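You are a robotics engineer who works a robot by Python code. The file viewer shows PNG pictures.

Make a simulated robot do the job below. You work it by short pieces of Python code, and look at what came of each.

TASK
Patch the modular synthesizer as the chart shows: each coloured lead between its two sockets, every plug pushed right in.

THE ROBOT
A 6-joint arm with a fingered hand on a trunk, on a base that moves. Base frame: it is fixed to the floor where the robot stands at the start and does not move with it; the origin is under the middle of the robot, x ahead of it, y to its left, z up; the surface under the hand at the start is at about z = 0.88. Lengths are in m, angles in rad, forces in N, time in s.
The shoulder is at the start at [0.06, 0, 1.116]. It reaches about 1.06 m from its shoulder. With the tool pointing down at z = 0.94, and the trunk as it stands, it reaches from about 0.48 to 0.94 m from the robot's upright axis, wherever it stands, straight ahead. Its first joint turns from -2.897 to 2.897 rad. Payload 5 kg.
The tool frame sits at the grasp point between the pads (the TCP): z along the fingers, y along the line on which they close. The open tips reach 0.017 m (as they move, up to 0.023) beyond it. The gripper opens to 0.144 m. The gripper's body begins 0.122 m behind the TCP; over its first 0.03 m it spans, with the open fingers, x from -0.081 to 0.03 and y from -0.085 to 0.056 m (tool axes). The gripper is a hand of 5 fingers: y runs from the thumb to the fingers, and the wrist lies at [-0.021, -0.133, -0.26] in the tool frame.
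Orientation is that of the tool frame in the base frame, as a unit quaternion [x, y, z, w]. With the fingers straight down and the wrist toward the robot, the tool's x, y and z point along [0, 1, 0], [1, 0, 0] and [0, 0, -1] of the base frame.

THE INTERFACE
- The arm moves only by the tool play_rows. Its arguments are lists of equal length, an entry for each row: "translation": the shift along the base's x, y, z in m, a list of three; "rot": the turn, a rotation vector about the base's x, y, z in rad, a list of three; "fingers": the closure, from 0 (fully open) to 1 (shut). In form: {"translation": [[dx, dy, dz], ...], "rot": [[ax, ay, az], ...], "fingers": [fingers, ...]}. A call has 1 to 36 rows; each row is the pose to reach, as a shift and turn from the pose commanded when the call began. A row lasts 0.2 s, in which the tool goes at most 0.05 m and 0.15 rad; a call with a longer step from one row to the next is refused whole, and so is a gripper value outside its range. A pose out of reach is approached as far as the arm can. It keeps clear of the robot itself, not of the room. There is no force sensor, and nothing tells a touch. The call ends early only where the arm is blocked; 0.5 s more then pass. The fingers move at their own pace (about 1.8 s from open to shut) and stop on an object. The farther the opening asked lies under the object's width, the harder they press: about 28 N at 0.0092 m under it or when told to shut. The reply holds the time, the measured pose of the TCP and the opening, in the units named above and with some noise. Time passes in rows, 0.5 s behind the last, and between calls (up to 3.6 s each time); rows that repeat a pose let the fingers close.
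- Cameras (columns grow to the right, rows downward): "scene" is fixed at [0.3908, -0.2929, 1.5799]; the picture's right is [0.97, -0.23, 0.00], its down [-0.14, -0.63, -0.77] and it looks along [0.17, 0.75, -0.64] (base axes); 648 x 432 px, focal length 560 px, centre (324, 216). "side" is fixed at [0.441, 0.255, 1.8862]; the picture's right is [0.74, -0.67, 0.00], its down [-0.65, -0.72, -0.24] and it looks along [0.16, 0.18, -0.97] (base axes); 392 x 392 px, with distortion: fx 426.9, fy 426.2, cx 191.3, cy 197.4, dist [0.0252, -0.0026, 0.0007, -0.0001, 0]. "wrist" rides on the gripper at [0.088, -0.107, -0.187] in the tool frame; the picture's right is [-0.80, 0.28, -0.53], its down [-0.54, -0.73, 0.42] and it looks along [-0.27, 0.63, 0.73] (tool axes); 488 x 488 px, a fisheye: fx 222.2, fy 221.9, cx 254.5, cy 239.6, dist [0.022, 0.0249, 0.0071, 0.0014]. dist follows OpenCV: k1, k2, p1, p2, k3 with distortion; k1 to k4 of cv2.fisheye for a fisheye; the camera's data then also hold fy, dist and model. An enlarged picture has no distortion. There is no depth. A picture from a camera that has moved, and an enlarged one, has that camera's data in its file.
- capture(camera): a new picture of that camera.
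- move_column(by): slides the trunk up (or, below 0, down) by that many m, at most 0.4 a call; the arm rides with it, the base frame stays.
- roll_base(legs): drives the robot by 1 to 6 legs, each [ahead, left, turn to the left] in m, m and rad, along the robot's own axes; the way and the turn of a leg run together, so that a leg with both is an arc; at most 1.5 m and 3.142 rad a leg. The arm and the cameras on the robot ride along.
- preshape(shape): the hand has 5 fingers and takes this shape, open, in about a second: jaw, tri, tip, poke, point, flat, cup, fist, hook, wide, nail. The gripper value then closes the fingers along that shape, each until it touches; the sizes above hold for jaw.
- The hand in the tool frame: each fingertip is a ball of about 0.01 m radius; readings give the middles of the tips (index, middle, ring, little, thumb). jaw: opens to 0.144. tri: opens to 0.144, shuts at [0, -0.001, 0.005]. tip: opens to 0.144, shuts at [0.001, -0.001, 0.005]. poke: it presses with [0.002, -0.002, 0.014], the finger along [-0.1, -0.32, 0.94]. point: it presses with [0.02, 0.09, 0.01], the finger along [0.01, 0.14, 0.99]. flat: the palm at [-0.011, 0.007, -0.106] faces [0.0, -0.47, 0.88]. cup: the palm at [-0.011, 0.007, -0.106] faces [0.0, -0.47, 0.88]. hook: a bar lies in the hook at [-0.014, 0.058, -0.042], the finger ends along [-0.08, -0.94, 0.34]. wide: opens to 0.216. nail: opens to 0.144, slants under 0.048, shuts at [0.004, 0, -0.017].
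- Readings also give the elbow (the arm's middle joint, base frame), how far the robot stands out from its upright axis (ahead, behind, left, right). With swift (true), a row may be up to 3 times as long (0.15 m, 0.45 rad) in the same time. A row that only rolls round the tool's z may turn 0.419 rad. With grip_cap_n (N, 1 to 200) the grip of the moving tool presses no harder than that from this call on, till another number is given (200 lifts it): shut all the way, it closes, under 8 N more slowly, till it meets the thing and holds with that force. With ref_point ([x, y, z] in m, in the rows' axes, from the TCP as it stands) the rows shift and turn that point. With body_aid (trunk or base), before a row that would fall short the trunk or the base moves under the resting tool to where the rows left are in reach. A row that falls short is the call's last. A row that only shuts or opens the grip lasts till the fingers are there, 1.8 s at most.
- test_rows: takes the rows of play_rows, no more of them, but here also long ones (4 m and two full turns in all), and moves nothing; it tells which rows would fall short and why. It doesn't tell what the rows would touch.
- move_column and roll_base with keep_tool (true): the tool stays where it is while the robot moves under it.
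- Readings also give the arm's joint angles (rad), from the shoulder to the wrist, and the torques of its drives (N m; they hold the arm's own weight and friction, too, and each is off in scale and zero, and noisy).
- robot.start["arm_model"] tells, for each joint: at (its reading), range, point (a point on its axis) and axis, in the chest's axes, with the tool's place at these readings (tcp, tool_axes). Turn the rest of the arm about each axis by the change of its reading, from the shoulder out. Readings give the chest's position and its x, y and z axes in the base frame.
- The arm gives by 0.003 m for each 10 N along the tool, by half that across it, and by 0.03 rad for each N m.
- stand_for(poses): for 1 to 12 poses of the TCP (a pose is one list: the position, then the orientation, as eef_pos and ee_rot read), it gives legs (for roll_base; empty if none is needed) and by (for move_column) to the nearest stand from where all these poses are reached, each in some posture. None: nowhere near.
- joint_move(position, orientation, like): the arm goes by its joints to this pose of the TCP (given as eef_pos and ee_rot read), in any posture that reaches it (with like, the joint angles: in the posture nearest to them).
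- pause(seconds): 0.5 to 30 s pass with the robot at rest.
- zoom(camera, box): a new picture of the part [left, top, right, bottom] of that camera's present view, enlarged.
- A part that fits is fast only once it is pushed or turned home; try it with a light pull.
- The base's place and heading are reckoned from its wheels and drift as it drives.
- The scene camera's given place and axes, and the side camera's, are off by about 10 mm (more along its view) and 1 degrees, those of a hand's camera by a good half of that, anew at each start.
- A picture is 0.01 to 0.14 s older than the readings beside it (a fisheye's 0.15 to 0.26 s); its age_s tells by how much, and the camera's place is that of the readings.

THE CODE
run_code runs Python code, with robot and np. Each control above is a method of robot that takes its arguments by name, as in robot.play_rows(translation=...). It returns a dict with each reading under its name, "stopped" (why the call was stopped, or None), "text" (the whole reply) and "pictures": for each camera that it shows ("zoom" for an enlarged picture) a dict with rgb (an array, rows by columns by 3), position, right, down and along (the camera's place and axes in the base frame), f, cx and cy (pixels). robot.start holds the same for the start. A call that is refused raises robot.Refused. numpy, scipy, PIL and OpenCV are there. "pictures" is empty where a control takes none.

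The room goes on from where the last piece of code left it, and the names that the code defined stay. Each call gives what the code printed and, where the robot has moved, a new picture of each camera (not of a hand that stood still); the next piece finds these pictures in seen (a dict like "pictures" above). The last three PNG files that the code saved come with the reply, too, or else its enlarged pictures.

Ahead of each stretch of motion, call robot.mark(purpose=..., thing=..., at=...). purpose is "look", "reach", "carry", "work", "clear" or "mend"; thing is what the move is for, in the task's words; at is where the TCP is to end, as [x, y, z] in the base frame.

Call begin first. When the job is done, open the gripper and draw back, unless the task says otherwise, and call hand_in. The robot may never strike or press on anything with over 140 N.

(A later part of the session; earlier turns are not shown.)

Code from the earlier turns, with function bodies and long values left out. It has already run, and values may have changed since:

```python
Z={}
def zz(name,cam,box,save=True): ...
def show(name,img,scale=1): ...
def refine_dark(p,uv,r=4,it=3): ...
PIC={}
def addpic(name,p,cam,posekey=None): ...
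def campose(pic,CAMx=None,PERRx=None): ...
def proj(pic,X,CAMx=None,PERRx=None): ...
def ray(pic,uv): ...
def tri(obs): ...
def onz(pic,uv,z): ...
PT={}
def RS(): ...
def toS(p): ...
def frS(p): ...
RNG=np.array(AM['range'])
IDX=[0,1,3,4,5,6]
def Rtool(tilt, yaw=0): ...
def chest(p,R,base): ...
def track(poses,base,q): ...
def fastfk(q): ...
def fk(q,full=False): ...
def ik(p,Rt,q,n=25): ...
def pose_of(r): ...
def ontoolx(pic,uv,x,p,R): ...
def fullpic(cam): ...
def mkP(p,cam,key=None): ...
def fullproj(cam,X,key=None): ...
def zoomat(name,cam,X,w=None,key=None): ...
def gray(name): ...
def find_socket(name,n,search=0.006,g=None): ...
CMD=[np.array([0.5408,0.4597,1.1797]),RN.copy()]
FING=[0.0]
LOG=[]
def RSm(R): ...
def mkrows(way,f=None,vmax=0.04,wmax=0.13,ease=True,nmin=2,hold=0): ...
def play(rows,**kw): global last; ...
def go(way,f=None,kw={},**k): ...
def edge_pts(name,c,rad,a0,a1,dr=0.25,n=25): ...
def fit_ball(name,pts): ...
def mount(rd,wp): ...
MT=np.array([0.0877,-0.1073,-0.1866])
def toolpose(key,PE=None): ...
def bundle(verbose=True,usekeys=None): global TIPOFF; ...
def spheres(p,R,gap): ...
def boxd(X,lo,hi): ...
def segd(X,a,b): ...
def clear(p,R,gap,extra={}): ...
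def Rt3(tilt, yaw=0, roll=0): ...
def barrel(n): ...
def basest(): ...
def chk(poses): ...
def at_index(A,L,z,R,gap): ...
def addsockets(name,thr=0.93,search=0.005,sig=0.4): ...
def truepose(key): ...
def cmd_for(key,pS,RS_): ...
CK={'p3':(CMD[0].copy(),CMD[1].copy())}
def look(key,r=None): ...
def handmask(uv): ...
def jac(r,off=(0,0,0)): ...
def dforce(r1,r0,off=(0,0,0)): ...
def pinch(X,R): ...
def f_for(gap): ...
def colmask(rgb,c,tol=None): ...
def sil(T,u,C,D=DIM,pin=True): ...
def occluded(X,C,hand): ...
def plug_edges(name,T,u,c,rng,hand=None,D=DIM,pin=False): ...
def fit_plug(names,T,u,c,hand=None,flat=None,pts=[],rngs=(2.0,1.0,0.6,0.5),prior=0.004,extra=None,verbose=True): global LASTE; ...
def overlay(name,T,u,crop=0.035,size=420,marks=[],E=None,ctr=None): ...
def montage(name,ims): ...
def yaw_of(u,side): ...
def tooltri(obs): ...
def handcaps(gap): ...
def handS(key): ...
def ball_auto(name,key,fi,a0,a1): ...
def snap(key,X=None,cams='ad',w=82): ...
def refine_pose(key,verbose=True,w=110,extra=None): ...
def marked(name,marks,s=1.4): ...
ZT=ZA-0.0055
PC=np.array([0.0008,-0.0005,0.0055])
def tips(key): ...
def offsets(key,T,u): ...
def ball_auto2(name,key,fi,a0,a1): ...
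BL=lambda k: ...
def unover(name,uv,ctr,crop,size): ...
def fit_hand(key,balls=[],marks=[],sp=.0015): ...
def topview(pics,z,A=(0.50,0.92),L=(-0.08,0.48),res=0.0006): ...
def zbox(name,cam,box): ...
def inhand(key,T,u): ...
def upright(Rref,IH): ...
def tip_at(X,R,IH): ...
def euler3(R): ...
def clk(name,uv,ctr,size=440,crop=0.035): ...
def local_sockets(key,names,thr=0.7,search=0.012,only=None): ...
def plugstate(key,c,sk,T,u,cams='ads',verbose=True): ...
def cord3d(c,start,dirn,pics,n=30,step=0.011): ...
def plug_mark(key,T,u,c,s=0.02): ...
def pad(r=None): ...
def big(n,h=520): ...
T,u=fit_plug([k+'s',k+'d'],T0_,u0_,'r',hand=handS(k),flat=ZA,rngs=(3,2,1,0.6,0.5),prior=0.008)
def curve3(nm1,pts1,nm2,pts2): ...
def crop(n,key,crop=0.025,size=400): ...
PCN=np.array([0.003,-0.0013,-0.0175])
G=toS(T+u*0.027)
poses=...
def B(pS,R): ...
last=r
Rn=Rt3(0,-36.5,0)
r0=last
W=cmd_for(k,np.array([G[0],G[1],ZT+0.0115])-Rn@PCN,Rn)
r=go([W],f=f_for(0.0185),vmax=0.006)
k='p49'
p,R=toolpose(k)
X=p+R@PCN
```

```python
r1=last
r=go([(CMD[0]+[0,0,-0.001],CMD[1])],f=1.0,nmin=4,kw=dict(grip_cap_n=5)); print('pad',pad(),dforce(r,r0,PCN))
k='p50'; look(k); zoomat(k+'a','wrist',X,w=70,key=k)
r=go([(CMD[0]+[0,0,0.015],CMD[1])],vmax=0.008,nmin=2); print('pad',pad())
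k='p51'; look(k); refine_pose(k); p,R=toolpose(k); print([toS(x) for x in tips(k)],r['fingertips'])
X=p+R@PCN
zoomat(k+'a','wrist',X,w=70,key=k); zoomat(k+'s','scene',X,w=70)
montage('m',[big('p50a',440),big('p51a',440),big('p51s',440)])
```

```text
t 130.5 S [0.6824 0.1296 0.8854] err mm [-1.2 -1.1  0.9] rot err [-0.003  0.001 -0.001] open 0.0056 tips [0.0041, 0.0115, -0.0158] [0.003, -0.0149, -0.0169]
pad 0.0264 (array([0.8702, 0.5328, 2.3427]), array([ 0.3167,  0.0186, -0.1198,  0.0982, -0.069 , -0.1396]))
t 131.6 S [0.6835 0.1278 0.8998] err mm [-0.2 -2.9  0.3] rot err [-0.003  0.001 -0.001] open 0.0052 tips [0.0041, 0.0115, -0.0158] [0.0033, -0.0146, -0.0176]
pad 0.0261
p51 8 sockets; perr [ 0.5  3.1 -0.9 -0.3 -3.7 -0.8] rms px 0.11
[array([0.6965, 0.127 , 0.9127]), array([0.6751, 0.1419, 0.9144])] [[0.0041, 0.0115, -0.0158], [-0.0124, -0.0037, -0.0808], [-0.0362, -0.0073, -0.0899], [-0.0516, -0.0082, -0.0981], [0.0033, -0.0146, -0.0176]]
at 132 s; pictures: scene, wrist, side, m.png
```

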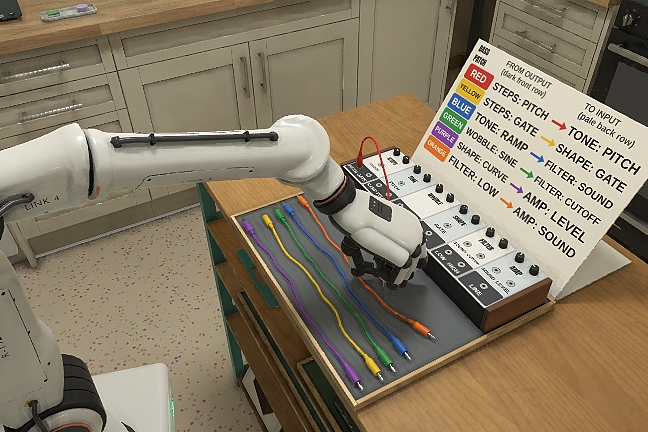

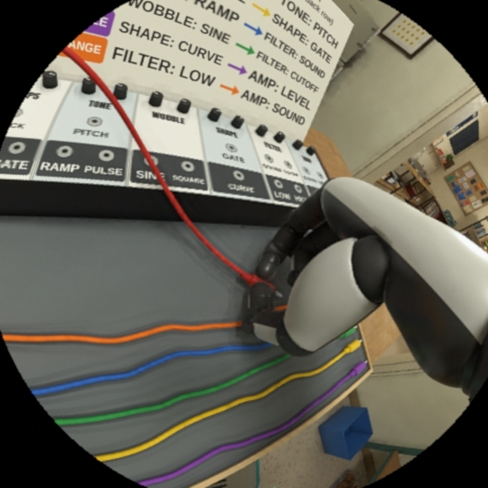

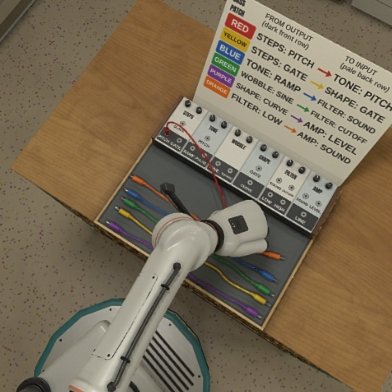

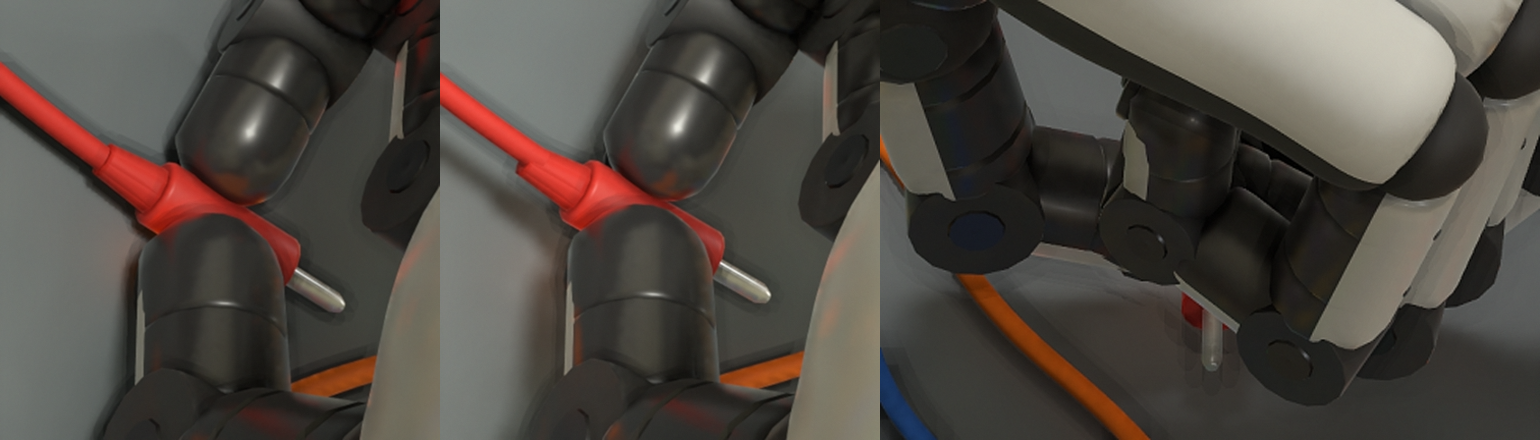

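```python
k='p51'; print(Z['p51s']['rgb'].shape)
tip_s=np.array([1212-880,366])*Z['p51s']['rgb'].shape[0]/440; tip_a=np.array([768-440,298])*488/440
T0_=tri([(k+'s',tip_s),(k+'a',tip_a)]); print(toS(T0_))
T,u=fit_plug([k+'a',k+'s'],T0_,u,'r',hand=None,pts=[(k+'s',tip_s,0.0005)],rngs=(2,1,0.6,0.5)); print(yaw_of(u,'R')); offsets(k,T,u); IH=inhand(k,T,u)
p_=robot.zoom(camera='wrist',box=[120,240,320,400])['pictures']['zoom']; Z['zw']=p_; PIC['zw']=mkP(p_,'wrist',k)
zbox('zs','scene',[310,215,430,335])
def cordpts(nm,c,z=ZT+0.00185):
    m=colmask(Z[nm]['rgb'],c); ys,xs=np.nonzero(m); X=np.array([toS(onz(nm,np.array([x+.5,y+.5]),z)) for x,y in zip(xs[::5],ys[::5])]); return X
def cordA(nm,c,Ls):
    X=cordpts(nm,c); return [(l,round(float(np.median(X[np.abs(X[:,1]-l)<0.002,0])),4)) if (np.abs(X[:,1]-l)<0.002).sum()>3 else (l,None) for l in Ls]
Ls=[0.11,0.12,0.13,0.14,0.15,0.16,0.17,0.18,0.19,0.2,0.22]
print(cordA('zw','o',Ls)); print(cordA('zs','o',Ls)); print(cordA('zs','b',Ls))
montage('m',[overlay(k+'a',T,u,size=440),overlay(k+'s',T,u,size=440),big('zw',440)])
```

```text
(432, 648, 3)
[0.6703 0.1099 0.9086]
fit {'p51a': 36, 'p51s': 8} med 0.07 mm; tip [0.6713 0.1105 0.9071] u [0.5127 0.8541 0.0876] sd mm [0.09 0.1  0.16 0.14 0.2 ]
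-30.977753856238408
s [0.0276 0.0294] offs [ 0.0111 -0.007   0.0031] [-0.0113  0.0063  0.0047] wedge 16.8 pin in tool [-0.0244  0.0011 -0.0093] [-0.9919  0.0959  0.0834]
[(0.11, None), (0.12, None), (0.13, None), (0.14, None), (0.15, None), (0.16, 0.6537), (0.17, 0.6544), (0.18, 0.6558), (0.19, 0.657), (0.2, 0.6571), (0.22, 0.661)]
[(0.11, 0.6585), (0.12, 0.6579), (0.13, 0.6564), (0.14, 0.6549), (0.15, 0.6548), (0.16, 0.6534), (0.17, None), (0.18, None), (0.19, None), (0.2, 0.6563), (0.22, 0.66)]
[(0.11, 0.6281), (0.12, 0.6275), (0.13, 0.6266), (0.14, 0.6262), (0.15, 0.6278), (0.16, 0.6309), (0.17, 0.6327), (0.18, 0.6344), (0.19, 0.6345), (0.2, 0.6356), (0.22, 0.6388)]
at 132 s; pictures: m.png
```

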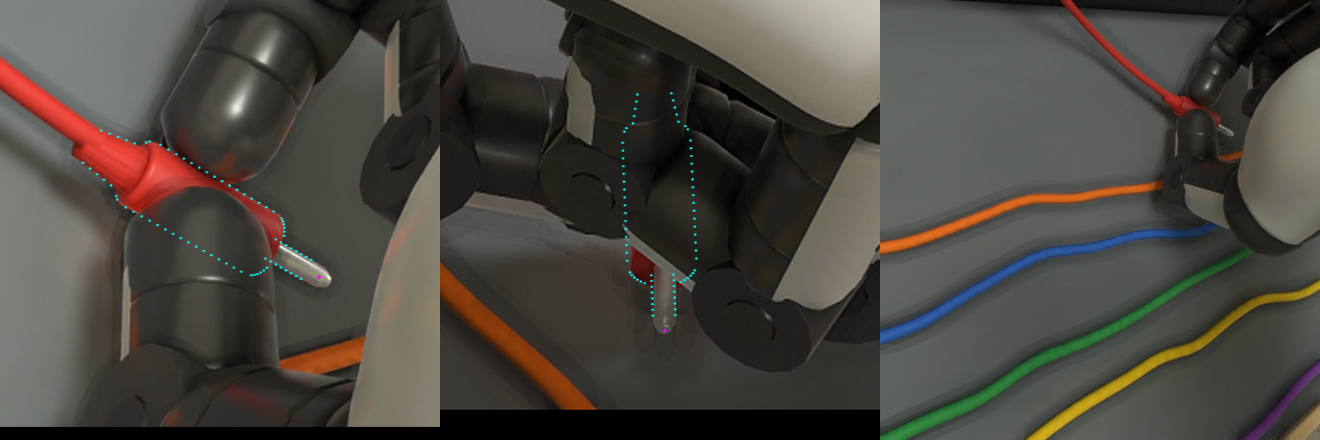

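```python
Rp=Rt3(0,-46,0); Bp=np.array([0.0066,-0.0016,-0.0118])   # s=0.031 point in the tool
Xp=np.array([0.6540,0.158,0.9003])
robot.mark(purpose='mend',thing='red lead, second plug',at=frS(Xp-Rp@Bp).tolist())
r0=last
r=go([cmd_for(k,Xp+[0.006,-0.003,0.010]-Rp@Bp,Rp),cmd_for(k,Xp+[0,0,0.005]-Rp@Bp,Rp),cmd_for(k,Xp-Rp@Bp,Rp)],vmax=0.011)
print('pad',pad(),dforce(r,r0,PCN))
k='p52'; look(k); refine_pose(k); p,R=toolpose(k); print([toS(x) for x in tips(k)],toS(p+R@Bp))
X=p+R@PCN
zoomat(k+'a','wrist',X,w=90,key=k); zoomat(k+'s','scene',X,w=70)
montage('m',[big(k+'a',520),big(k+'s',520)])
```

```text
t 133.1 S [0.6475 0.1502 0.8906] err mm [-1.6 -2.   0.5] rot err [-0.006  0.002  0.007] open 0.0051 tips [0.0041, 0.0115, -0.0158] [0.0033, -0.0146, -0.0176]
pad 0.0261 (array([0.4117, 1.8267, 1.0356]), array([-0.5595,  0.6445, -0.314 , -0.1146,  0.1276,  0.069 ]))
p52 9 sockets; perr [-0.1  1.7  1.2 -2.2 -4.5 -3. ] rms px 0.09
[array([0.6603, 0.146 , 0.9079]), array([0.6416, 0.1641, 0.9096])] [0.6531 0.1572 0.9049]
at 133 s; pictures: scene, wrist, side, m.png
```

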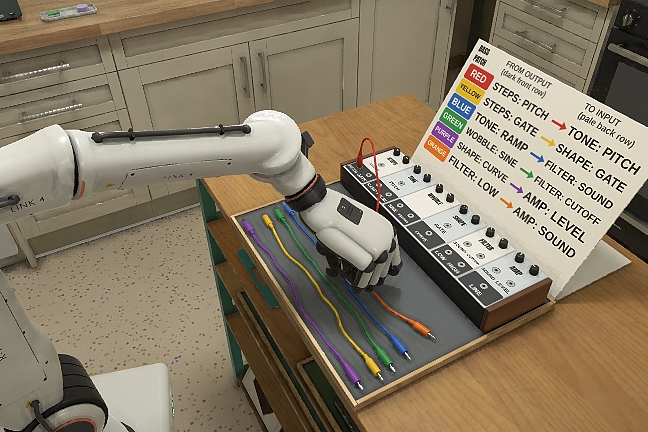

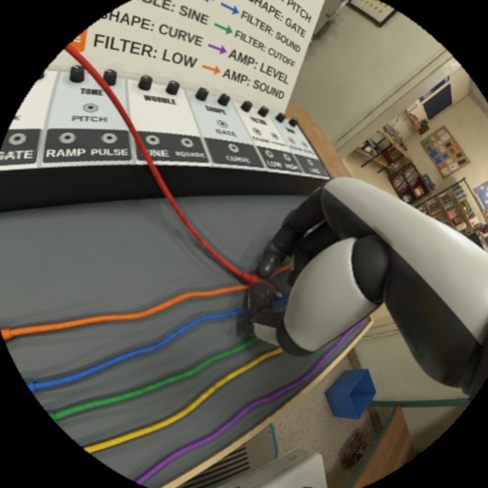

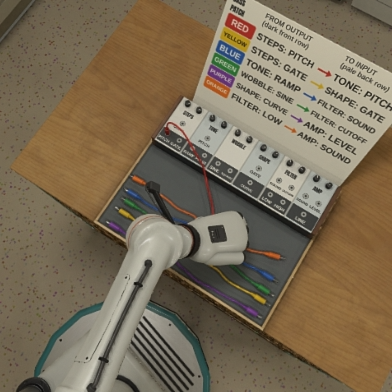

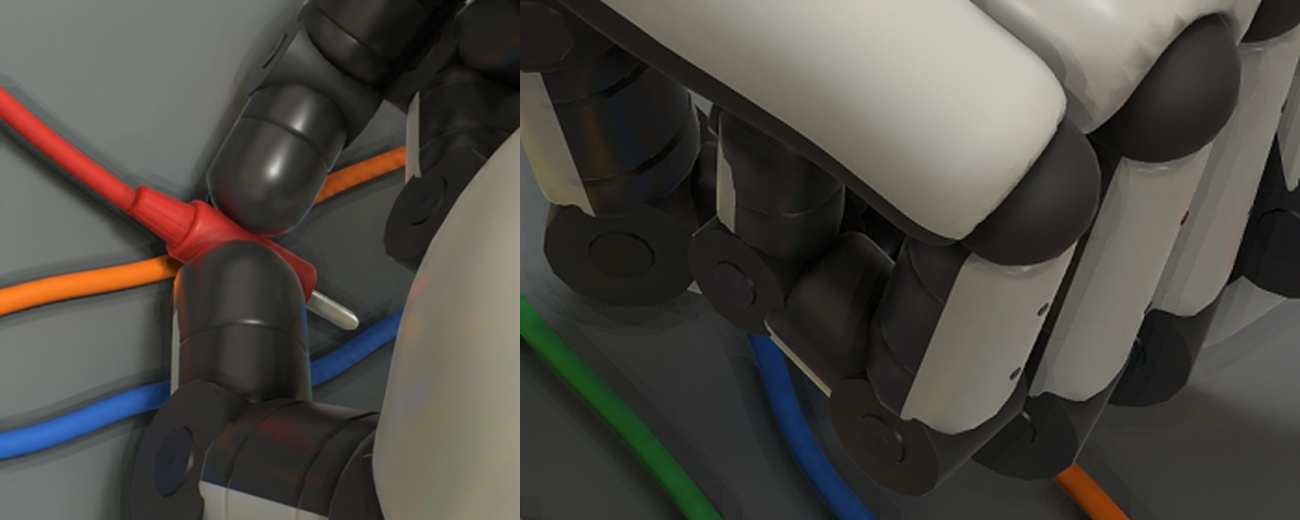

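```python
r1=last
r=go([(CMD[0]+[0,0,-0.002],CMD[1])],nmin=1); print(dforce(r,r1,PCN))
r=go([(CMD[0],CMD[1])],f=f_for(0.019),nmin=2)
k='p53'; look(k); zoomat(k+'a','wrist',X,w=90,key=k)
robot.mark(purpose='reach',thing='red lead, second plug',at=frS([0.654,0.157,0.905]).tolist())
r=go([(CMD[0]+[0,0,0.02],CMD[1]),B([0.650,0.156,0.948],Rt3(-14,-45,-1))],vmax=0.016)
k='p54'; look(k); refine_pose(k)
X=frS([0.654,0.157,0.9])
zoomat(k+'a','wrist',X,w=90,key=k); zoomat(k+'s','scene',X,w=70)
montage('m',[big('p53a',440),big(k+'a',440),big(k+'s',440)])
```

```text
t 133.8 S [0.6475 0.1503 0.8908] err mm [-1.6 -1.9  2.7] rot err [-0.006  0.002  0.007] open 0.0052 tips [0.0041, 0.0115, -0.0158] [0.0024, -0.0139, -0.0184]
(array([-0.16  , -0.6376,  2.4034]), array([-0.4968, -0.904 ,  0.9879, -0.12  , -0.0797,  0.0691]))
t 135.5 S [0.6471 0.1509 0.8895] err mm [-2.  -1.3  1.4] rot err [-0.004  0.    -0.002] open 0.0188 tips [0.0036, 0.02, -0.0167] [0.0025, -0.0202, -0.0176]
t 137.2 S [0.6485 0.1548 0.949 ] err mm [-1.5 -1.2  1. ] rot err [-0.003  0.001 -0.004] open 0.0189 tips [0.0036, 0.02, -0.0167] [0.0025, -0.0202, -0.0176]
p54 11 sockets; perr [  0.2   2.2   1.    0.9 -11.1   4.6] rms px 0.06
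at 137 s; pictures: scene, wrist, side, m.png
```

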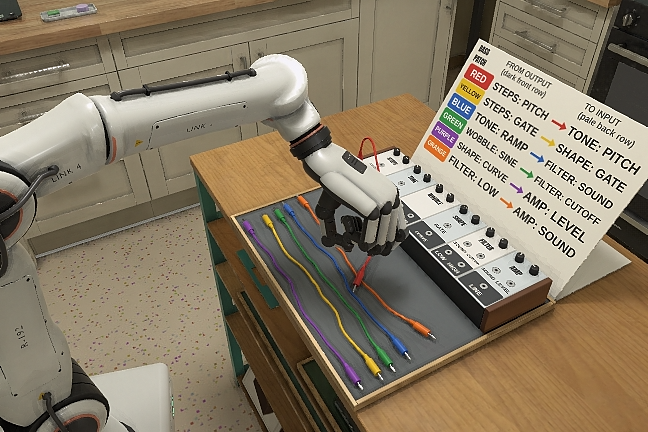

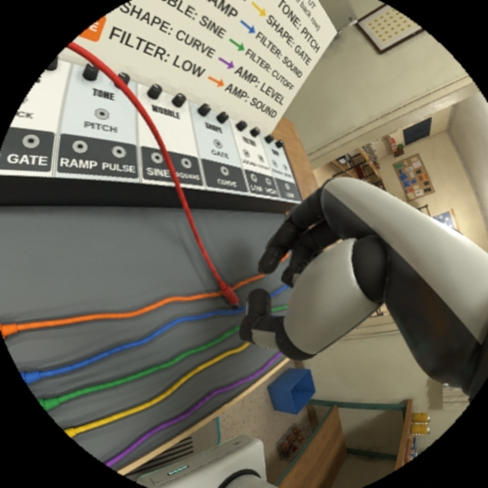

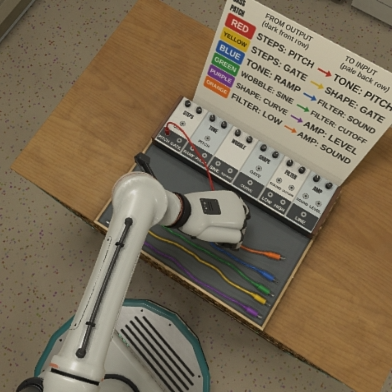

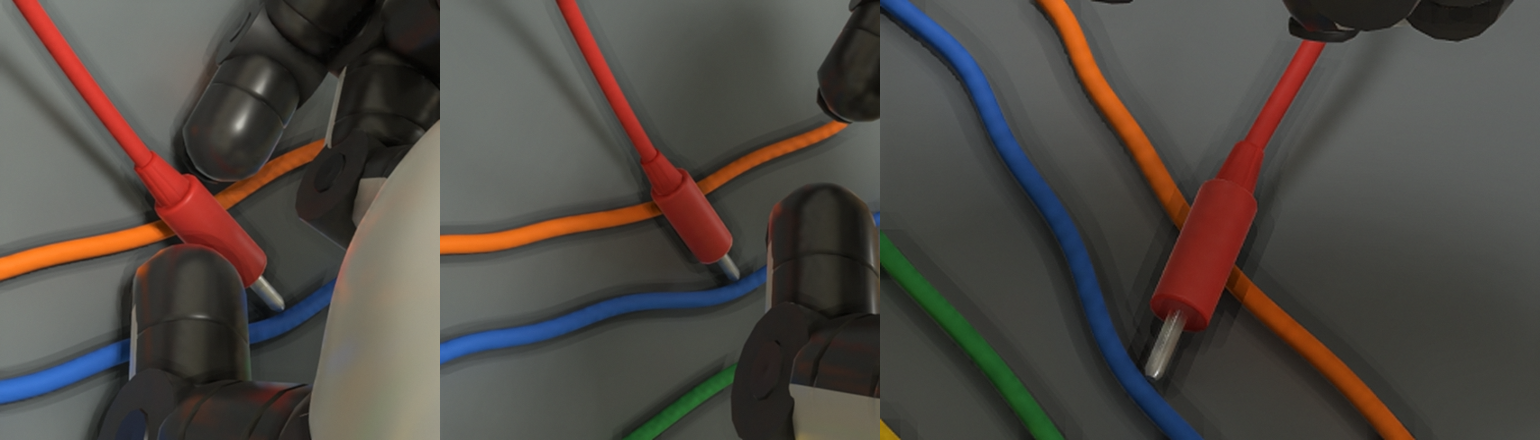

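```python
k='p54'
tip_s=np.array([1152-880,376])*432/440; tip_a=np.array([737-440,277])*488/440
end_s=np.array([1251-880,145])*432/440; end_a=np.array([648-440,156])*488/440
T0_=tri([(k+'s',tip_s),(k+'a',tip_a)]); e_=tri([(k+'s',end_s),(k+'a',end_a)]); print(toS(T0_),toS(e_))
T,u=fit_plug([k+'a',k+'s'],T0_,e_-T0_,'r',hand=handS(k),rngs=(2,1,0.6,0.5)); print(yaw_of(u,'R'),np.degrees(np.arcsin(u[2])))
print([ (s_,toS(T+u*s_)) for s_ in (0.013,0.028,0.039,0.049)])
print(cordA(k+'s','o',[0.12,0.13,0.14,0.15,0.16,0.17,0.18,0.19]))
montage('m',[overlay(k+'a',T,u,size=440),overlay(k+'s',T,u,size=440)])
G=toS(T+u*0.03); yw=yaw_of(u,'R')
for tl in (-35,-42,-48):
    R_=Rt3(tl,yw,-3); p_=pinch(G+[0,0,0.002],R_); print(tl,clear(p_,R_,0.016),p_+R_@MT); chk([(p_,R_)])
```

```text
[0.6291 0.1351 0.8935] [0.6672 0.165  0.9052]
fit {'p54a': 51, 'p54s': 56} med 0.04 mm; tip [0.6292 0.1352 0.8934] u [0.7678 0.596  0.2352] sd mm [0.04 0.05 0.04 0.04 0.07]
-52.18192202962946 13.602549770194722
[(0.013, array([0.6392, 0.143 , 0.8964])), (0.028, array([0.6507, 0.1519, 0.9   ])), (0.039, array([0.6591, 0.1585, 0.9026])), (0.049, array([0.6668, 0.1644, 0.9049]))]
[(0.12, 0.6582), (0.13, 0.6565), (0.14, 0.6549), (0.15, 0.6548), (0.16, None), (0.17, 0.6545), (0.18, 0.6557), (0.19, 0.6569)]
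-35 {'synth': (np.float64(36.0), 'i3'), 'tray': (np.float64(15.2), 'i20'), 'knob': (np.float64(130.2), 'cam0'), 'PITCHo': (np.float64(45.5), 'cam')} [0.7266 0.353  1.0042]
[0.654 0.154 0.907] [-0.63  0.31  1.58 -1.49  1.97  0.55] err 0.0 sv 0.106
-42 {'synth': (np.float64(24.8), 'cam0'), 'tray': (np.float64(13.9), 'i20'), 'knob': (np.float64(112.0), 'cam'), 'PITCHo': (np.float64(25.8), 'cam')} [0.7367 0.3593 0.9813]
[0.655 0.155 0.907] [-0.65  0.4   1.5  -1.59  2.11  0.42] err 0.0 sv 0.099
-48 {'synth': (np.float64(4.0), 'cam0'), 'tray': (np.float64(12.6), 'i20'), 'knob': (np.float64(100.2), 'cam'), 'PITCHo': (np.float64(15.1), 'cam')} [0.7435 0.3632 0.9607]
[0.655 0.155 0.907] [-0.65  0.47  1.44 -1.7   2.23  0.29] err 0.0 sv 0.092
at 137 s; pictures: m.png
```

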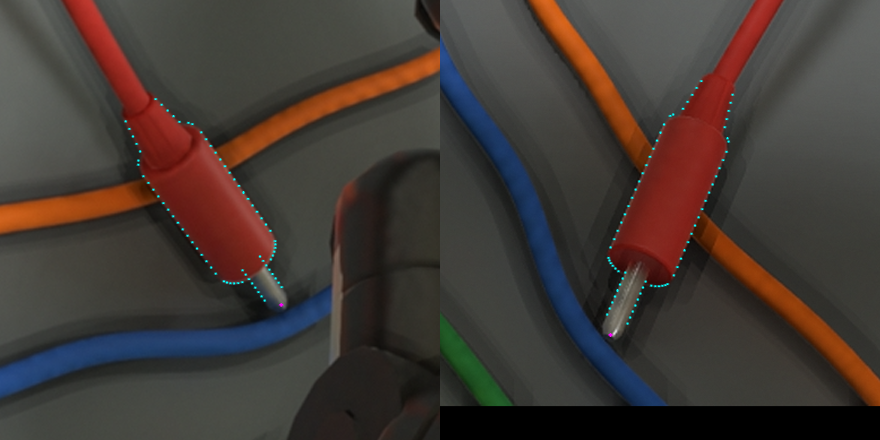

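```python
r=robot.preshape(shape='tip'); last=r; FING[0]=0.0
Rg=Rt3(-42,yw,-2); G=toS(T+u*0.0318)
hv=np.array([G[0],G[1],0.917])
r=go([B(pinch(hv+[-0.001,-0.001,0.018],Rt3(-35,yw,-2)),Rt3(-35,yw,-2)),B(pinch(hv+[0.0003,-0.0008,0],Rg),Rg)],f=f_for(0.0175),vmax=0.008,wmax=0.07,nmin=8)
k='p55'; snap(k,cams='ads')
T,u=fit_plug([k+'s',k+'d'],T,u,'r',hand=handS(k),rngs=(1,0.6,0.5),prior=0.001); offsets(k,T,u)
montage('m',[overlay(k+c,T,u,marks=[(x,(255,255,0)) for x in tips(k)]) for c in 'ads'])
```

```text
t 140.7 S [0.6561 0.1555 0.9226] err mm [-0.4  0.5  1. ] rot err [-0.003  0.     0.001] open 0.0164 tips [0.001, 0.0172, 0.0057] [0.0007, -0.0211, 0.0041]
p55 3 sockets; perr [ 0.2  2.4 -1.7 -4.6 -0.8  3.3] rms px 0.1
pinch [0.6554 0.1531 0.9176] index [0.6663 0.1392 0.918 ] thumb [0.6433 0.1698 0.9179]
fit {'p55s': 58, 'p55d': 51} med 0.08 mm; tip [0.629  0.1351 0.8944] u [0.7718 0.6073 0.1885] sd mm [0.04 0.07 0.09 0.08 0.24]
s [0.0347 0.0356] offs [ 0.0098 -0.0176  0.0164] [-0.0138  0.0126  0.0162] wedge 40.9 pin in tool [-0.0072 -0.0035  0.0441] [-0.5998 -0.0056  0.8001]
at 141 s; pictures: scene, wrist, side, m.png
```

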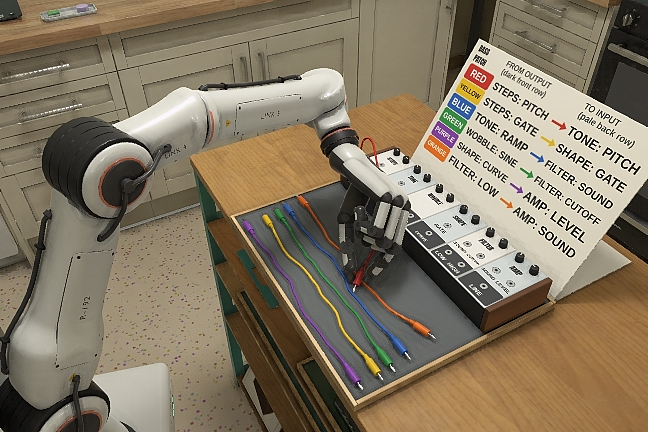

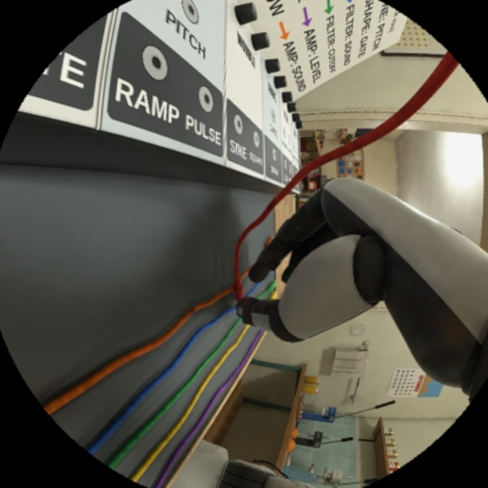

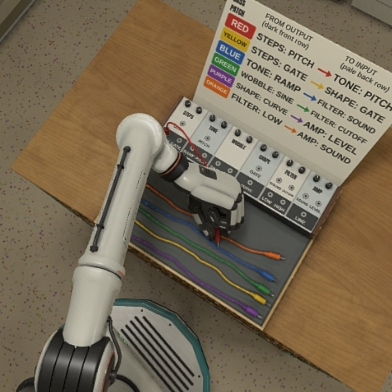

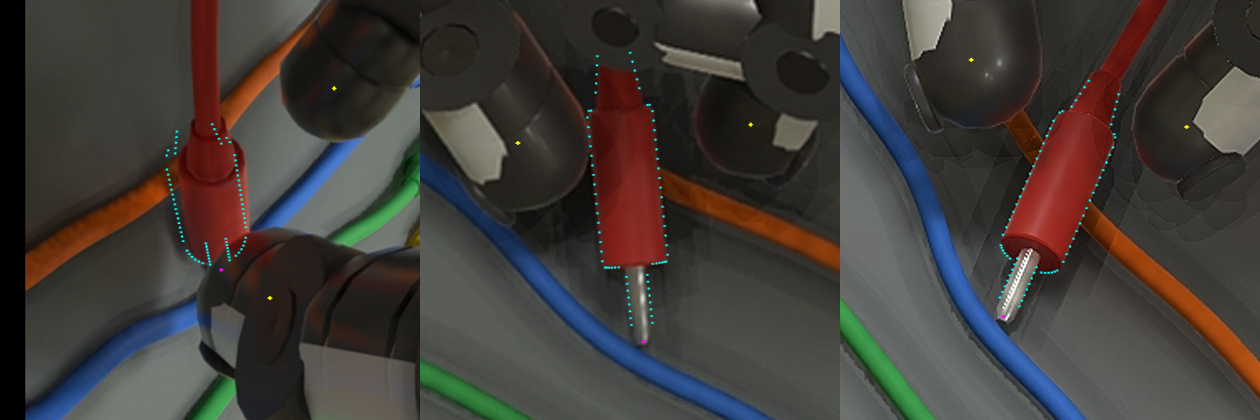

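```python
T=frS([0.6292,0.1352,0.8934]); u=frS([0.7678,0.596,0.2352]); G=toS(T+u*0.0315)
r0=last
W=cmd_for(k,pinch([G[0]-0.0006,G[1]+0.0003,0.9028],Rg),Rg)
r=go([W],vmax=0.006); print(dforce(r,r0,PC))
r=go([(CMD[0],CMD[1])],f=1.0,nmin=4,kw=dict(grip_cap_n=7)); print('pad',pad(),dforce(r,r0,PC))
k='p56'; snap(k,cams='ads')
T,u=fit_plug([k+'s',k+'d',k+'a'],T,u,'r',hand=handS(k),rngs=(2,1,0.6,0.5),prior=0.002); offsets(k,T,u)
montage('m',[overlay(k+c,T,u,marks=[(x,(255,255,0)) for x in tips(k)]) for c in 'ads'])
```

```text
t 142.2 S [0.6552 0.1554 0.9095] err mm [ 1.2 -0.7  2.7] rot err [ 0.001 -0.    -0.005] open 0.0171 tips [0.0013, 0.0177, 0.006] [-0.0008, -0.0204, 0.004]
(array([2.7205, 2.1636, 3.7552]), array([-0.1721,  0.0954,  0.1261, -0.0644,  0.0544,  0.0548]))
t 143.5 S [0.6542 0.154  0.9071] err mm [ 0.2 -2.2  0.3] rot err [-0.004 -0.003 -0.003] open 0.0 tips [0.0009, 0.0121, 0.0074] [-0.0023, -0.013, 0.0051]
pad 0.0251 (array([3.9323, 0.5933, 4.2935]), array([-0.3827, -0.322 ,  0.628 , -0.1007,  0.0568,  0.129 ]))
p56 2 sockets; perr [ 0.4  2.3 -1.  -3.2 -0.7  4.8] rms px 0.07
pinch [0.6547 0.1538 0.9037] index [0.6615 0.1431 0.9027] thumb [0.6454 0.1625 0.9055]
fit {'p56s': 40, 'p56d': 30, 'p56a': 18} med 0.08 mm; tip [0.6283 0.1351 0.8929] u [0.8111 0.5276 0.2526] sd mm [0.04 0.05 0.07 0.06 0.1 ]
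s [0.0326 0.0305] offs [ 0.0061 -0.0098  0.0008] [-0.0083  0.0107  0.0043] wedge 11.2 pin in tool [-0.0161 -0.0023  0.035 ] [-0.5535 -0.0902  0.828 ]
at 143 s; pictures: scene, wrist, side, m.png
```

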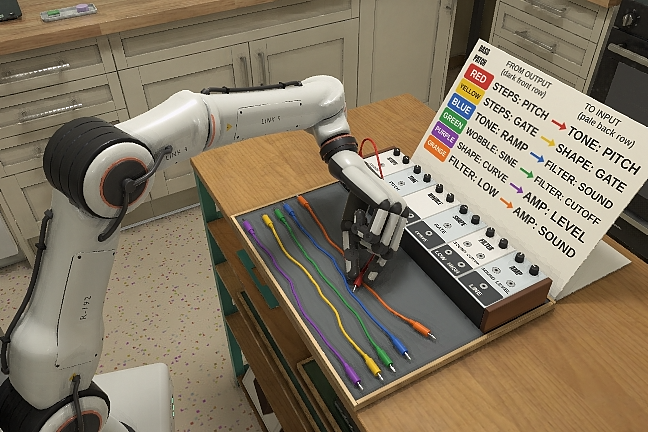

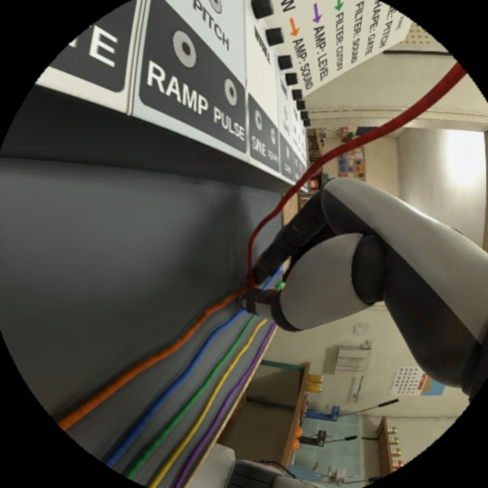

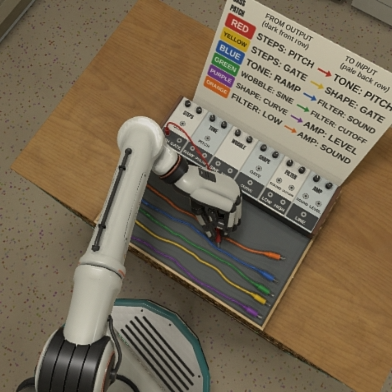

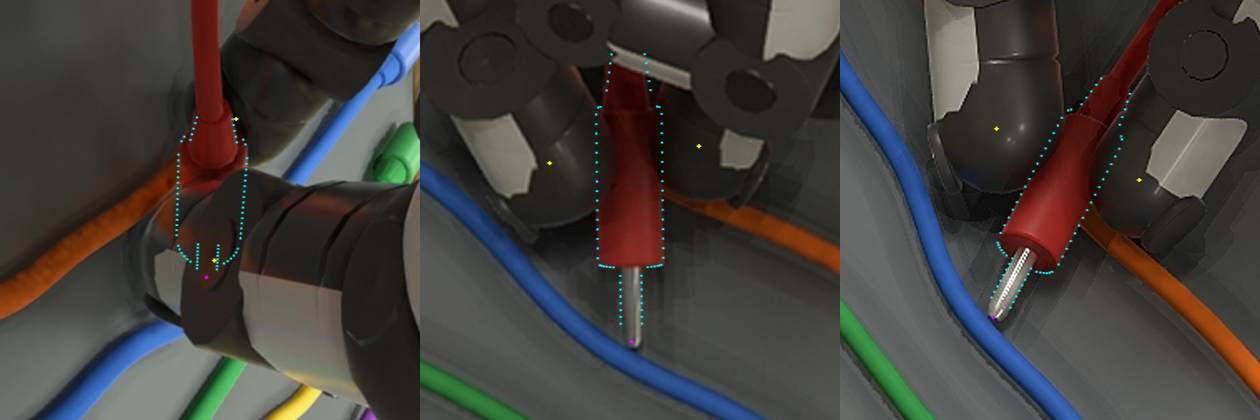

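```python
robot.mark(purpose='carry',thing='red lead, second plug',at=(PT['TPITCH']+[0,0,0.035]).tolist())
r=go([(CMD[0]+frS([0.003,0.002,0.022]),CMD[1])],vmax=0.008); print('pad',pad())
IH=inhand(k,T,u)
k='p57'; snap(k,cams='ads'); p,R=toolpose(k)
T,u=fit_plug([k+'s',k+'d',k+'a'],p+R@IH[0],R@IH[1],'r',hand=handS(k),rngs=(3,2,1,0.6,0.5),prior=0.004); offsets(k,T,u)
montage('m',[overlay(k+c,T,u,marks=[(x,(255,255,0)) for x in tips(k)]) for c in 'ads'])
```

```text
t 144.8 S [0.656  0.1567 0.929 ] err mm [-0.9 -1.5  0.2] rot err [ 0.    -0.002 -0.002] open 0.0 tips [0.0013, 0.0128, 0.0065] [-0.0019, -0.0144, 0.0054]
pad 0.0272
p57 3 sockets; perr [-0.1  1.6 -2.8 -4.2 -0.3  3.3] rms px 0.13
pinch [0.6563 0.1566 0.923 ] index [0.6642 0.1459 0.9224] thumb [0.6463 0.1665 0.9244]
fit {'p57s': 38, 'p57d': 31, 'p57a': 17} med 0.1 mm; tip [0.6307 0.1361 0.9129] u [0.7662 0.6034 0.221 ] sd mm [0.04 0.05 0.07 0.06 0.13]
s [0.0327 0.0318] offs [ 0.0079 -0.0106  0.0015] [-0.0094  0.0106  0.0037] wedge 10.9 pin in tool [-0.017  -0.0003  0.0349] [-0.58    0.0024  0.8146]
at 145 s; pictures: scene, wrist, side, m.png
```

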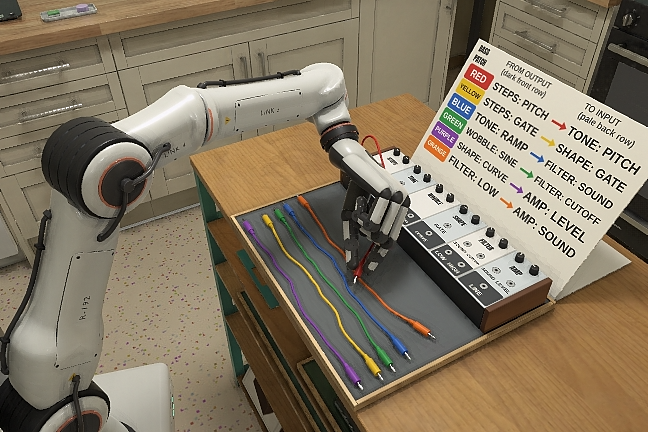

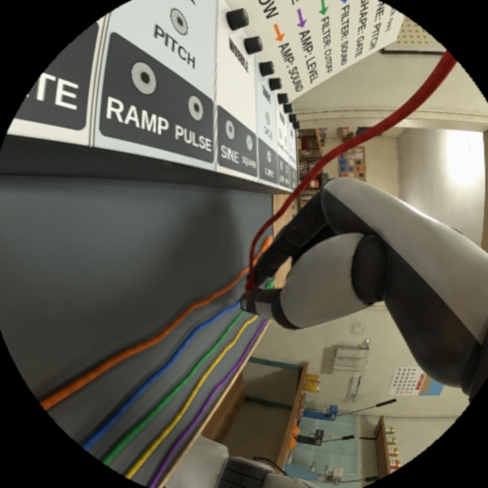

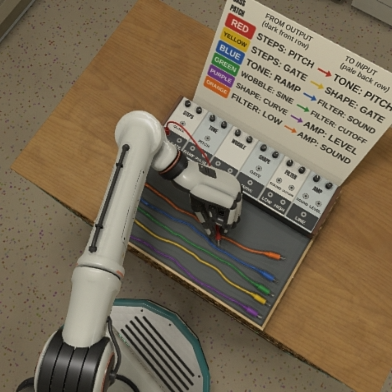

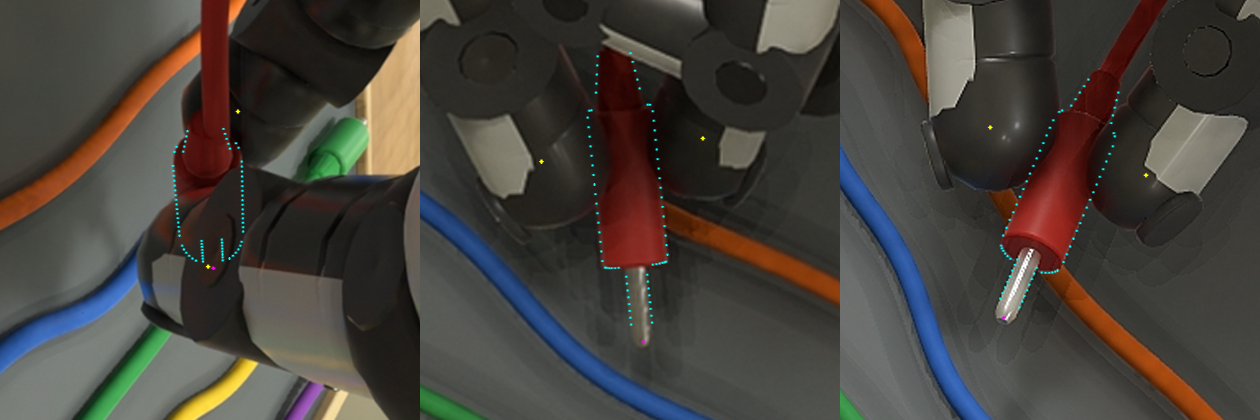

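```python
IH=inhand(k,T,u)
BODY=[((-0.02,0.0,-0.125),0.045),((-0.025,-0.03,-0.16),0.05),((-0.021,-0.075,-0.2),0.045),((-0.021,-0.133,-0.26),0.06),((-0.05,0.015,-0.11),0.03)]
def vis(p,R,X,gap=0.006):
    C,r,N=spheres(np.array(p),R,gap); C=np.vstack([C]+[p+R@np.array(b[0]) for b in BODY]); r=np.r_[r,[b[1] for b in BODY]]; N=N+['body']*len(BODY); out={}
    for nm,c in (('s',toS(PIC['p57s']['pos'])),('d',toS(PIC['p57d']['pos'])),('a',p+R@MT)):
        d=segd(C,np.array(X),c)-r
        if nm=='a': d[[i for i,n in enumerate(N) if n.startswith('cam') or n=='body']]=9
        out[nm]=(round(float(d.min())*1000),N[d.argmin()])
    return out
def fmt(d): return ' '.join('%s:%s(%s)'%(a,float(b[0]),b[1]) for a,b in d.items())
S_=toS(PT['TPITCH']); print(S_)
for y_ in (-50,-35,-20,-5,10,25,40):
    Ri=upright(Rt3(35,y_,0),IH); ph=tip_at(S_+[0,0,0.003],Ri,IH); pe=tip_at(S_-[0,0,0.013],Ri,IH)
    print(y_,fmt(vis(ph,Ri,S_+[0,0,0.003])),'|',fmt(clear(pe,Ri,0.006)),'maxA',round(max(spheres(pe,Ri,0.016)[0][:,0])+0.012,3)); chk([(np.array([0.7,0.2,1.0]),Rt3(0,-30,0)),(ph,Ri)])
```

```text
[0.8281 0.2899 0.9414]
-50 s:-18.0(palm0) d:0.0(body) a:-11.0(t1) | synth:10.0(t10) tray:75.0(l2) knob:25.7(i1) PITCHo:61.3(t1) maxA 0.853
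[0.7 0.2 1. ] [-0.49 -0.07  1.71 -0.83  1.24  0.54] err 0.0 sv 0.098
[0.823 0.285 0.983] [-0.54  0.06  1.75 -0.83  0.73  1.55] err 0.0 sv 0.076
-35 s:-6.0(l1) d:0.0(t1) a:-11.0(t1) | synth:10.0(t10) tray:75.0(l2) knob:21.9(i1) PITCHo:67.6(t1) maxA 0.861
[0.7 0.2 1. ] [-0.49 -0.07  1.71 -0.83  1.24  0.54] err 0.0 sv 0.098
[0.825 0.284 0.983] [-0.41  0.06  1.76 -0.3   0.55  0.94] err 0.0 sv 0.06
-20 s:2.0(body) d:-4.0(t1) a:-11.0(t1) | synth:10.0(t10) tray:75.0(l2) knob:18.1(i1) PITCHo:71.5(t10) maxA 0.871
[0.7 0.2 1. ] [-0.49 -0.07  1.71 -0.83  1.24  0.54] err 0.0 sv 0.098
[0.826 0.284 0.983] [-0.3   0.11  1.69  0.26  0.62  0.16] err 0.0 sv 0.068
-5 s:4.0(body) d:-7.0(t1) a:-11.0(t1) | synth:10.0(t10) tray:75.0(l2) knob:15.5(i1) PITCHo:75.4(t10) maxA 0.882
[0.7 0.2 1. ] [-0.49 -0.07  1.71 -0.83  1.24  0.54] err 0.0 sv 0.098
[0.828 0.283 0.983] [-0.22  0.22  1.56  0.49  0.87 -0.37] err 0.0 sv 0.089
10 s:11.0(t10) d:-10.0(t10) a:-11.0(t1) | synth:10.0(t10) tray:75.0(l2) knob:10.4(l2) PITCHo:79.3(t10) maxA 0.892
[0.7 0.2 1. ] [-0.49 -0.07  1.71 -0.83  1.24  0.54] err 0.0 sv 0.098
[0.83  0.284 0.983] [-0.16  0.36  1.37  0.5   1.17 -0.7 ] err 0.0 sv 0.095
25 s:9.0(t10) d:-7.0(t10) a:-11.0(t1) | synth:10.0(t10) tray:75.0(l2) knob:15.3(l2) PITCHo:83.0(i10) maxA 0.92
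[0.7 0.2 1. ] [-0.49 -0.07  1.71 -0.83  1.24  0.54] err 0.0 sv 0.098
[0.831 0.284 0.983] [-0.14  0.55  1.1   0.41  1.5  -0.96] err 0.0 sv 0.083
40 s:9.0(t10) d:-3.0(t10) a:-11.0(t1) | synth:10.0(t10) tray:75.0(l2) knob:15.2(i1) PITCHo:79.6(i10) maxA 0.942
[0.7 0.2 1. ] [-0.49 -0.07  1.71 -0.83  1.24  0.54] err 0.0 sv 0.098
[0.833 0.285 0.983] [-0.15  0.8   0.69  0.25  1.89 -1.18] err 0.0 sv 0.051
at 145 s; pictures: none, as the robot has not moved
```

```python
R1_=Rt3(-40,-40,-2)
r=go([B(pinch([0.672,0.165,0.965],R1_),R1_)],vmax=0.02,kw=dict(grip_cap_n=20)); print('pad',pad())
k='p58'; snap(k,cams='ads'); p,R=toolpose(k)
T,u=fit_plug([k+'s',k+'d',k+'a'],p+R@IH[0],R@IH[1],'r',hand=handS(k),rngs=(3,2,1,0.6,0.5),prior=0.004); offsets(k,T,u)
T2,u2=fit_plug([k+'s',k+'d'],T,u,'r',hand=handS(k),rngs=(1,0.6,0.5),prior=0.004); offsets(k,T2,u2)
montage('m',[overlay(k+c,T,u,marks=[(x,(255,255,0)) for x in tips(k)]) for c in 'ads'])
```

```text
t 145.9 S [0.6728 0.1656 0.9694] err mm [-1.4 -1.4 -0.3] rot err [-0.001  0.005  0.002] open 0.0 tips [0.002, 0.0116, 0.0068] [-0.0023, -0.013, 0.0045]
pad 0.0246
p58 4 sockets; perr [-0.1  1.6  0.1 -2.9 -1.1  3.4] rms px 0.05
pinch [0.6729 0.1649 0.9649] index [0.6823 0.1572 0.9636] thumb [0.6621 0.1716 0.9673]
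fit {'p58s': 38, 'p58d': 27, 'p58a': 15} med 0.08 mm; tip [0.6542 0.1407 0.9499] u [0.5938 0.7316 0.3349] sd mm [0.04 0.05 0.08 0.07 0.1 ]
s [0.0323 0.0321] offs [ 0.0084 -0.0078  0.0022] [-0.0116  0.0067  0.0059] wedge 18.3 pin in tool [-0.0128  0.0001  0.0368] [-0.5025  0.0002  0.8646]
fit {'p58s': 38, 'p58d': 27} med 0.05 mm; tip [0.6541 0.1405 0.9505] u [0.5984 0.742  0.3024] sd mm [0.04 0.06 0.17 0.07 0.7 ]
s [0.0322 0.032 ] offs [ 0.0085 -0.0079  0.0026] [-0.0116  0.0067  0.0064] wedge 20.2 pin in tool [-0.0133  0.0002  0.0365] [-0.5318  0.0044  0.8469]
at 146 s; pictures: scene, wrist, side, m.png
```

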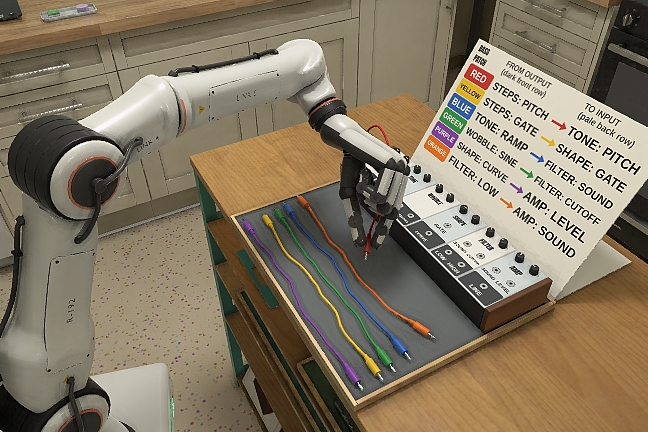

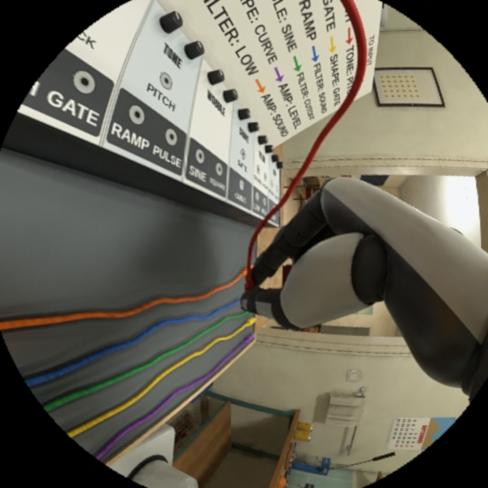

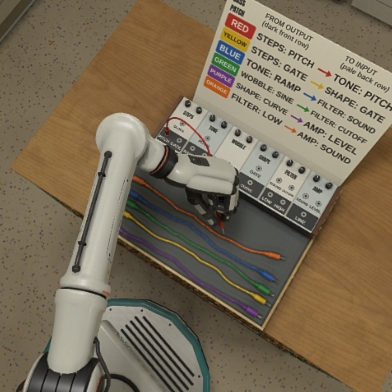

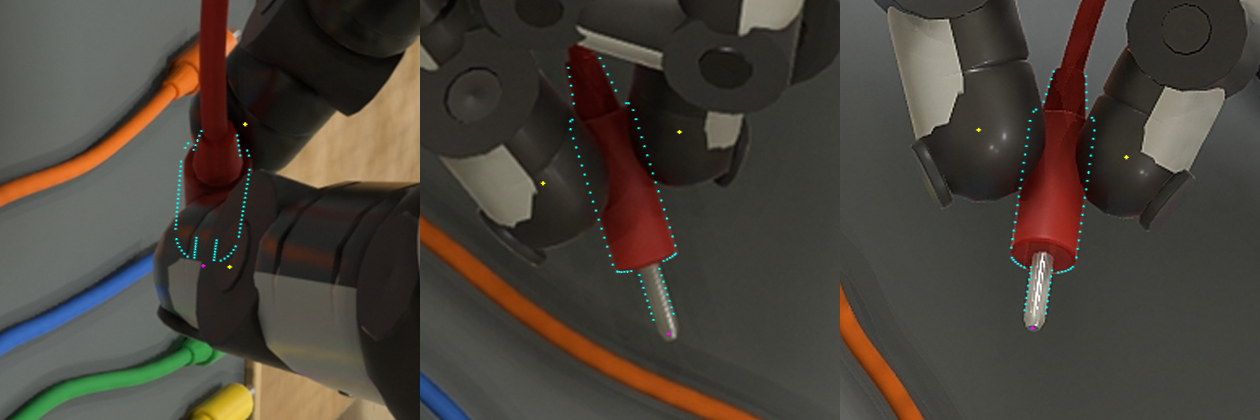

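```python
def handcrop(key,size=420,crop=0.022,ctr=PC):
    p,R=toolpose(key); return overlay(key+'a',None,None,crop=crop,size=size,ctr=p+R@ctr,marks=[(p+R@ctr,(0,255,0))])
montage('m',[np.clip(255*(handcrop(q)/255.)**0.7,0,255).astype(np.uint8) for q in ('p56','p57','p58')])
```

```text
at 146 s; pictures: m.png
```

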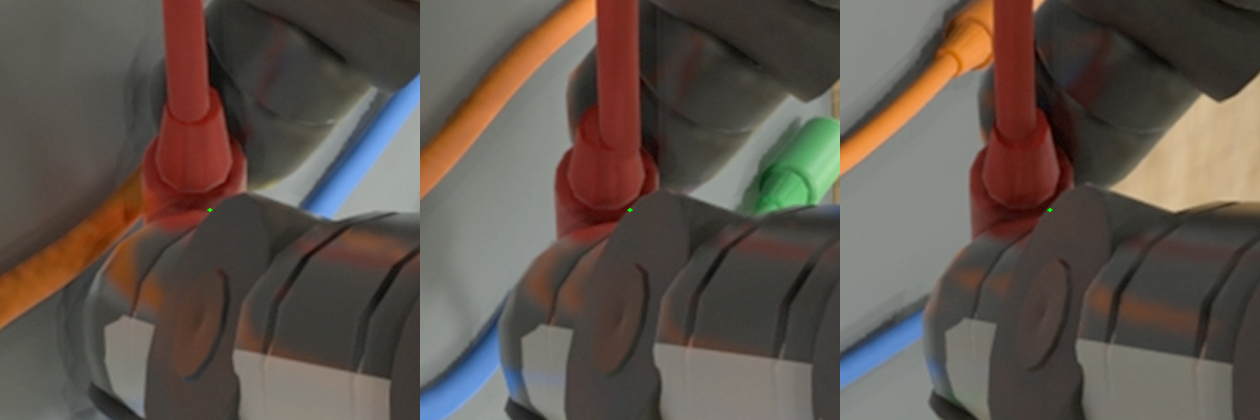

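```python
IH=(np.array([-0.016,0,0.0347]),np.array([np.sin(np.radians(36)),0,-np.cos(np.radians(36))]))
Ri=upright(Rt3(36,-8,0),IH); ph=tip_at(S_+[-0.0005,-0.0005,0.008],Ri,IH)
R1_=Rt3(-8,-26,0); R2_=Rt3(25,-12,0)
poses=[(pinch([0.725,0.195,1.015],R1_),R1_),(pinch([0.80,0.262,1.015],R2_),R2_),(ph+[0,0,0.014],Ri),(ph,Ri)]
chk(poses)
r=go([B(*q) for q in poses],vmax=0.03,wmax=0.12)
def tipstate(key,c,sk,cams='as',sd_dir=1.5,sd_pos=0.0015,pts=[]):
    p,R=toolpose(key); T0,u0=p+R@IH[0],R@IH[1]
    T,u=fit_plug([key+q for q in cams],T0,u0,c,hand=handS(key),rngs=(3,2,1.0,0.6,0.5),prior=0.01,pts=pts,extra=lambda a,b:np.r_[(b-u0)/np.radians(sd_dir)*2,(a-T0)/sd_pos*2])
    print('tip-socket mm',np.round(toS(T-PT[sk])*1000,2),'predicted',np.round(toS(T0-PT[sk])*1000,2),'lean deg',np.round(np.degrees(toS(u)[:2]),1))
    montage('m',[overlay(key+q,T,u,marks=[(PT[sk],(0,255,0))],ctr=PT[sk]+[0,0,0.02],size=440) for q in 'ads'])
    return T,u
k='p59'; snap(k,X=PT['TPITCH']+[0,0,0.022],cams='ads')
T,u=tipstate(k,'r','TPITCH')
```

```text
[0.725 0.195 1.021] [-0.51  0.05  1.52 -0.93  1.38  0.37] err 0.0 sv 0.102
[0.8   0.259 1.02 ] [-0.28  0.1   1.55  0.05  0.9  -0.  ] err 0.0 sv 0.096
[0.827 0.282 1.001] [-0.22  0.18  1.56  0.44  0.85 -0.27] err 0.0 sv 0.088
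[0.827 0.282 0.987] [-0.22  0.19  1.59  0.48  0.82 -0.29] err 0.0 sv 0.086
t 150.0 S [0.8266 0.2792 0.9873] err mm [ 0.  -2.8  0.4] rot err [-0.001  0.004 -0.002] open 0.0 tips [0.002, 0.012, 0.0073] [-0.0018, -0.0131, 0.0047]
p59 4 sockets; perr [ 0.4  0.5 -0.7  1.7  0.2  1. ] rms px 0.04
pinch [0.826  0.2855 0.982 ] index [0.8386 0.2857 0.9812] thumb [0.8131 0.2847 0.9812]
fit {'p59a': 17, 'p59s': 10} med 0.05 mm; tip [0.8256 0.2895 0.95  ] u [ 0.0013 -0.0219  0.9998] sd mm [0.12 0.15 0.18 0.1  0.17]
tip-socket mm [-2.54 -0.4   8.58] predicted [-1.27 -0.88  7.12] lean deg [ 0.1 -1.3]
at 150 s; pictures: scene, wrist, side, m.png
```

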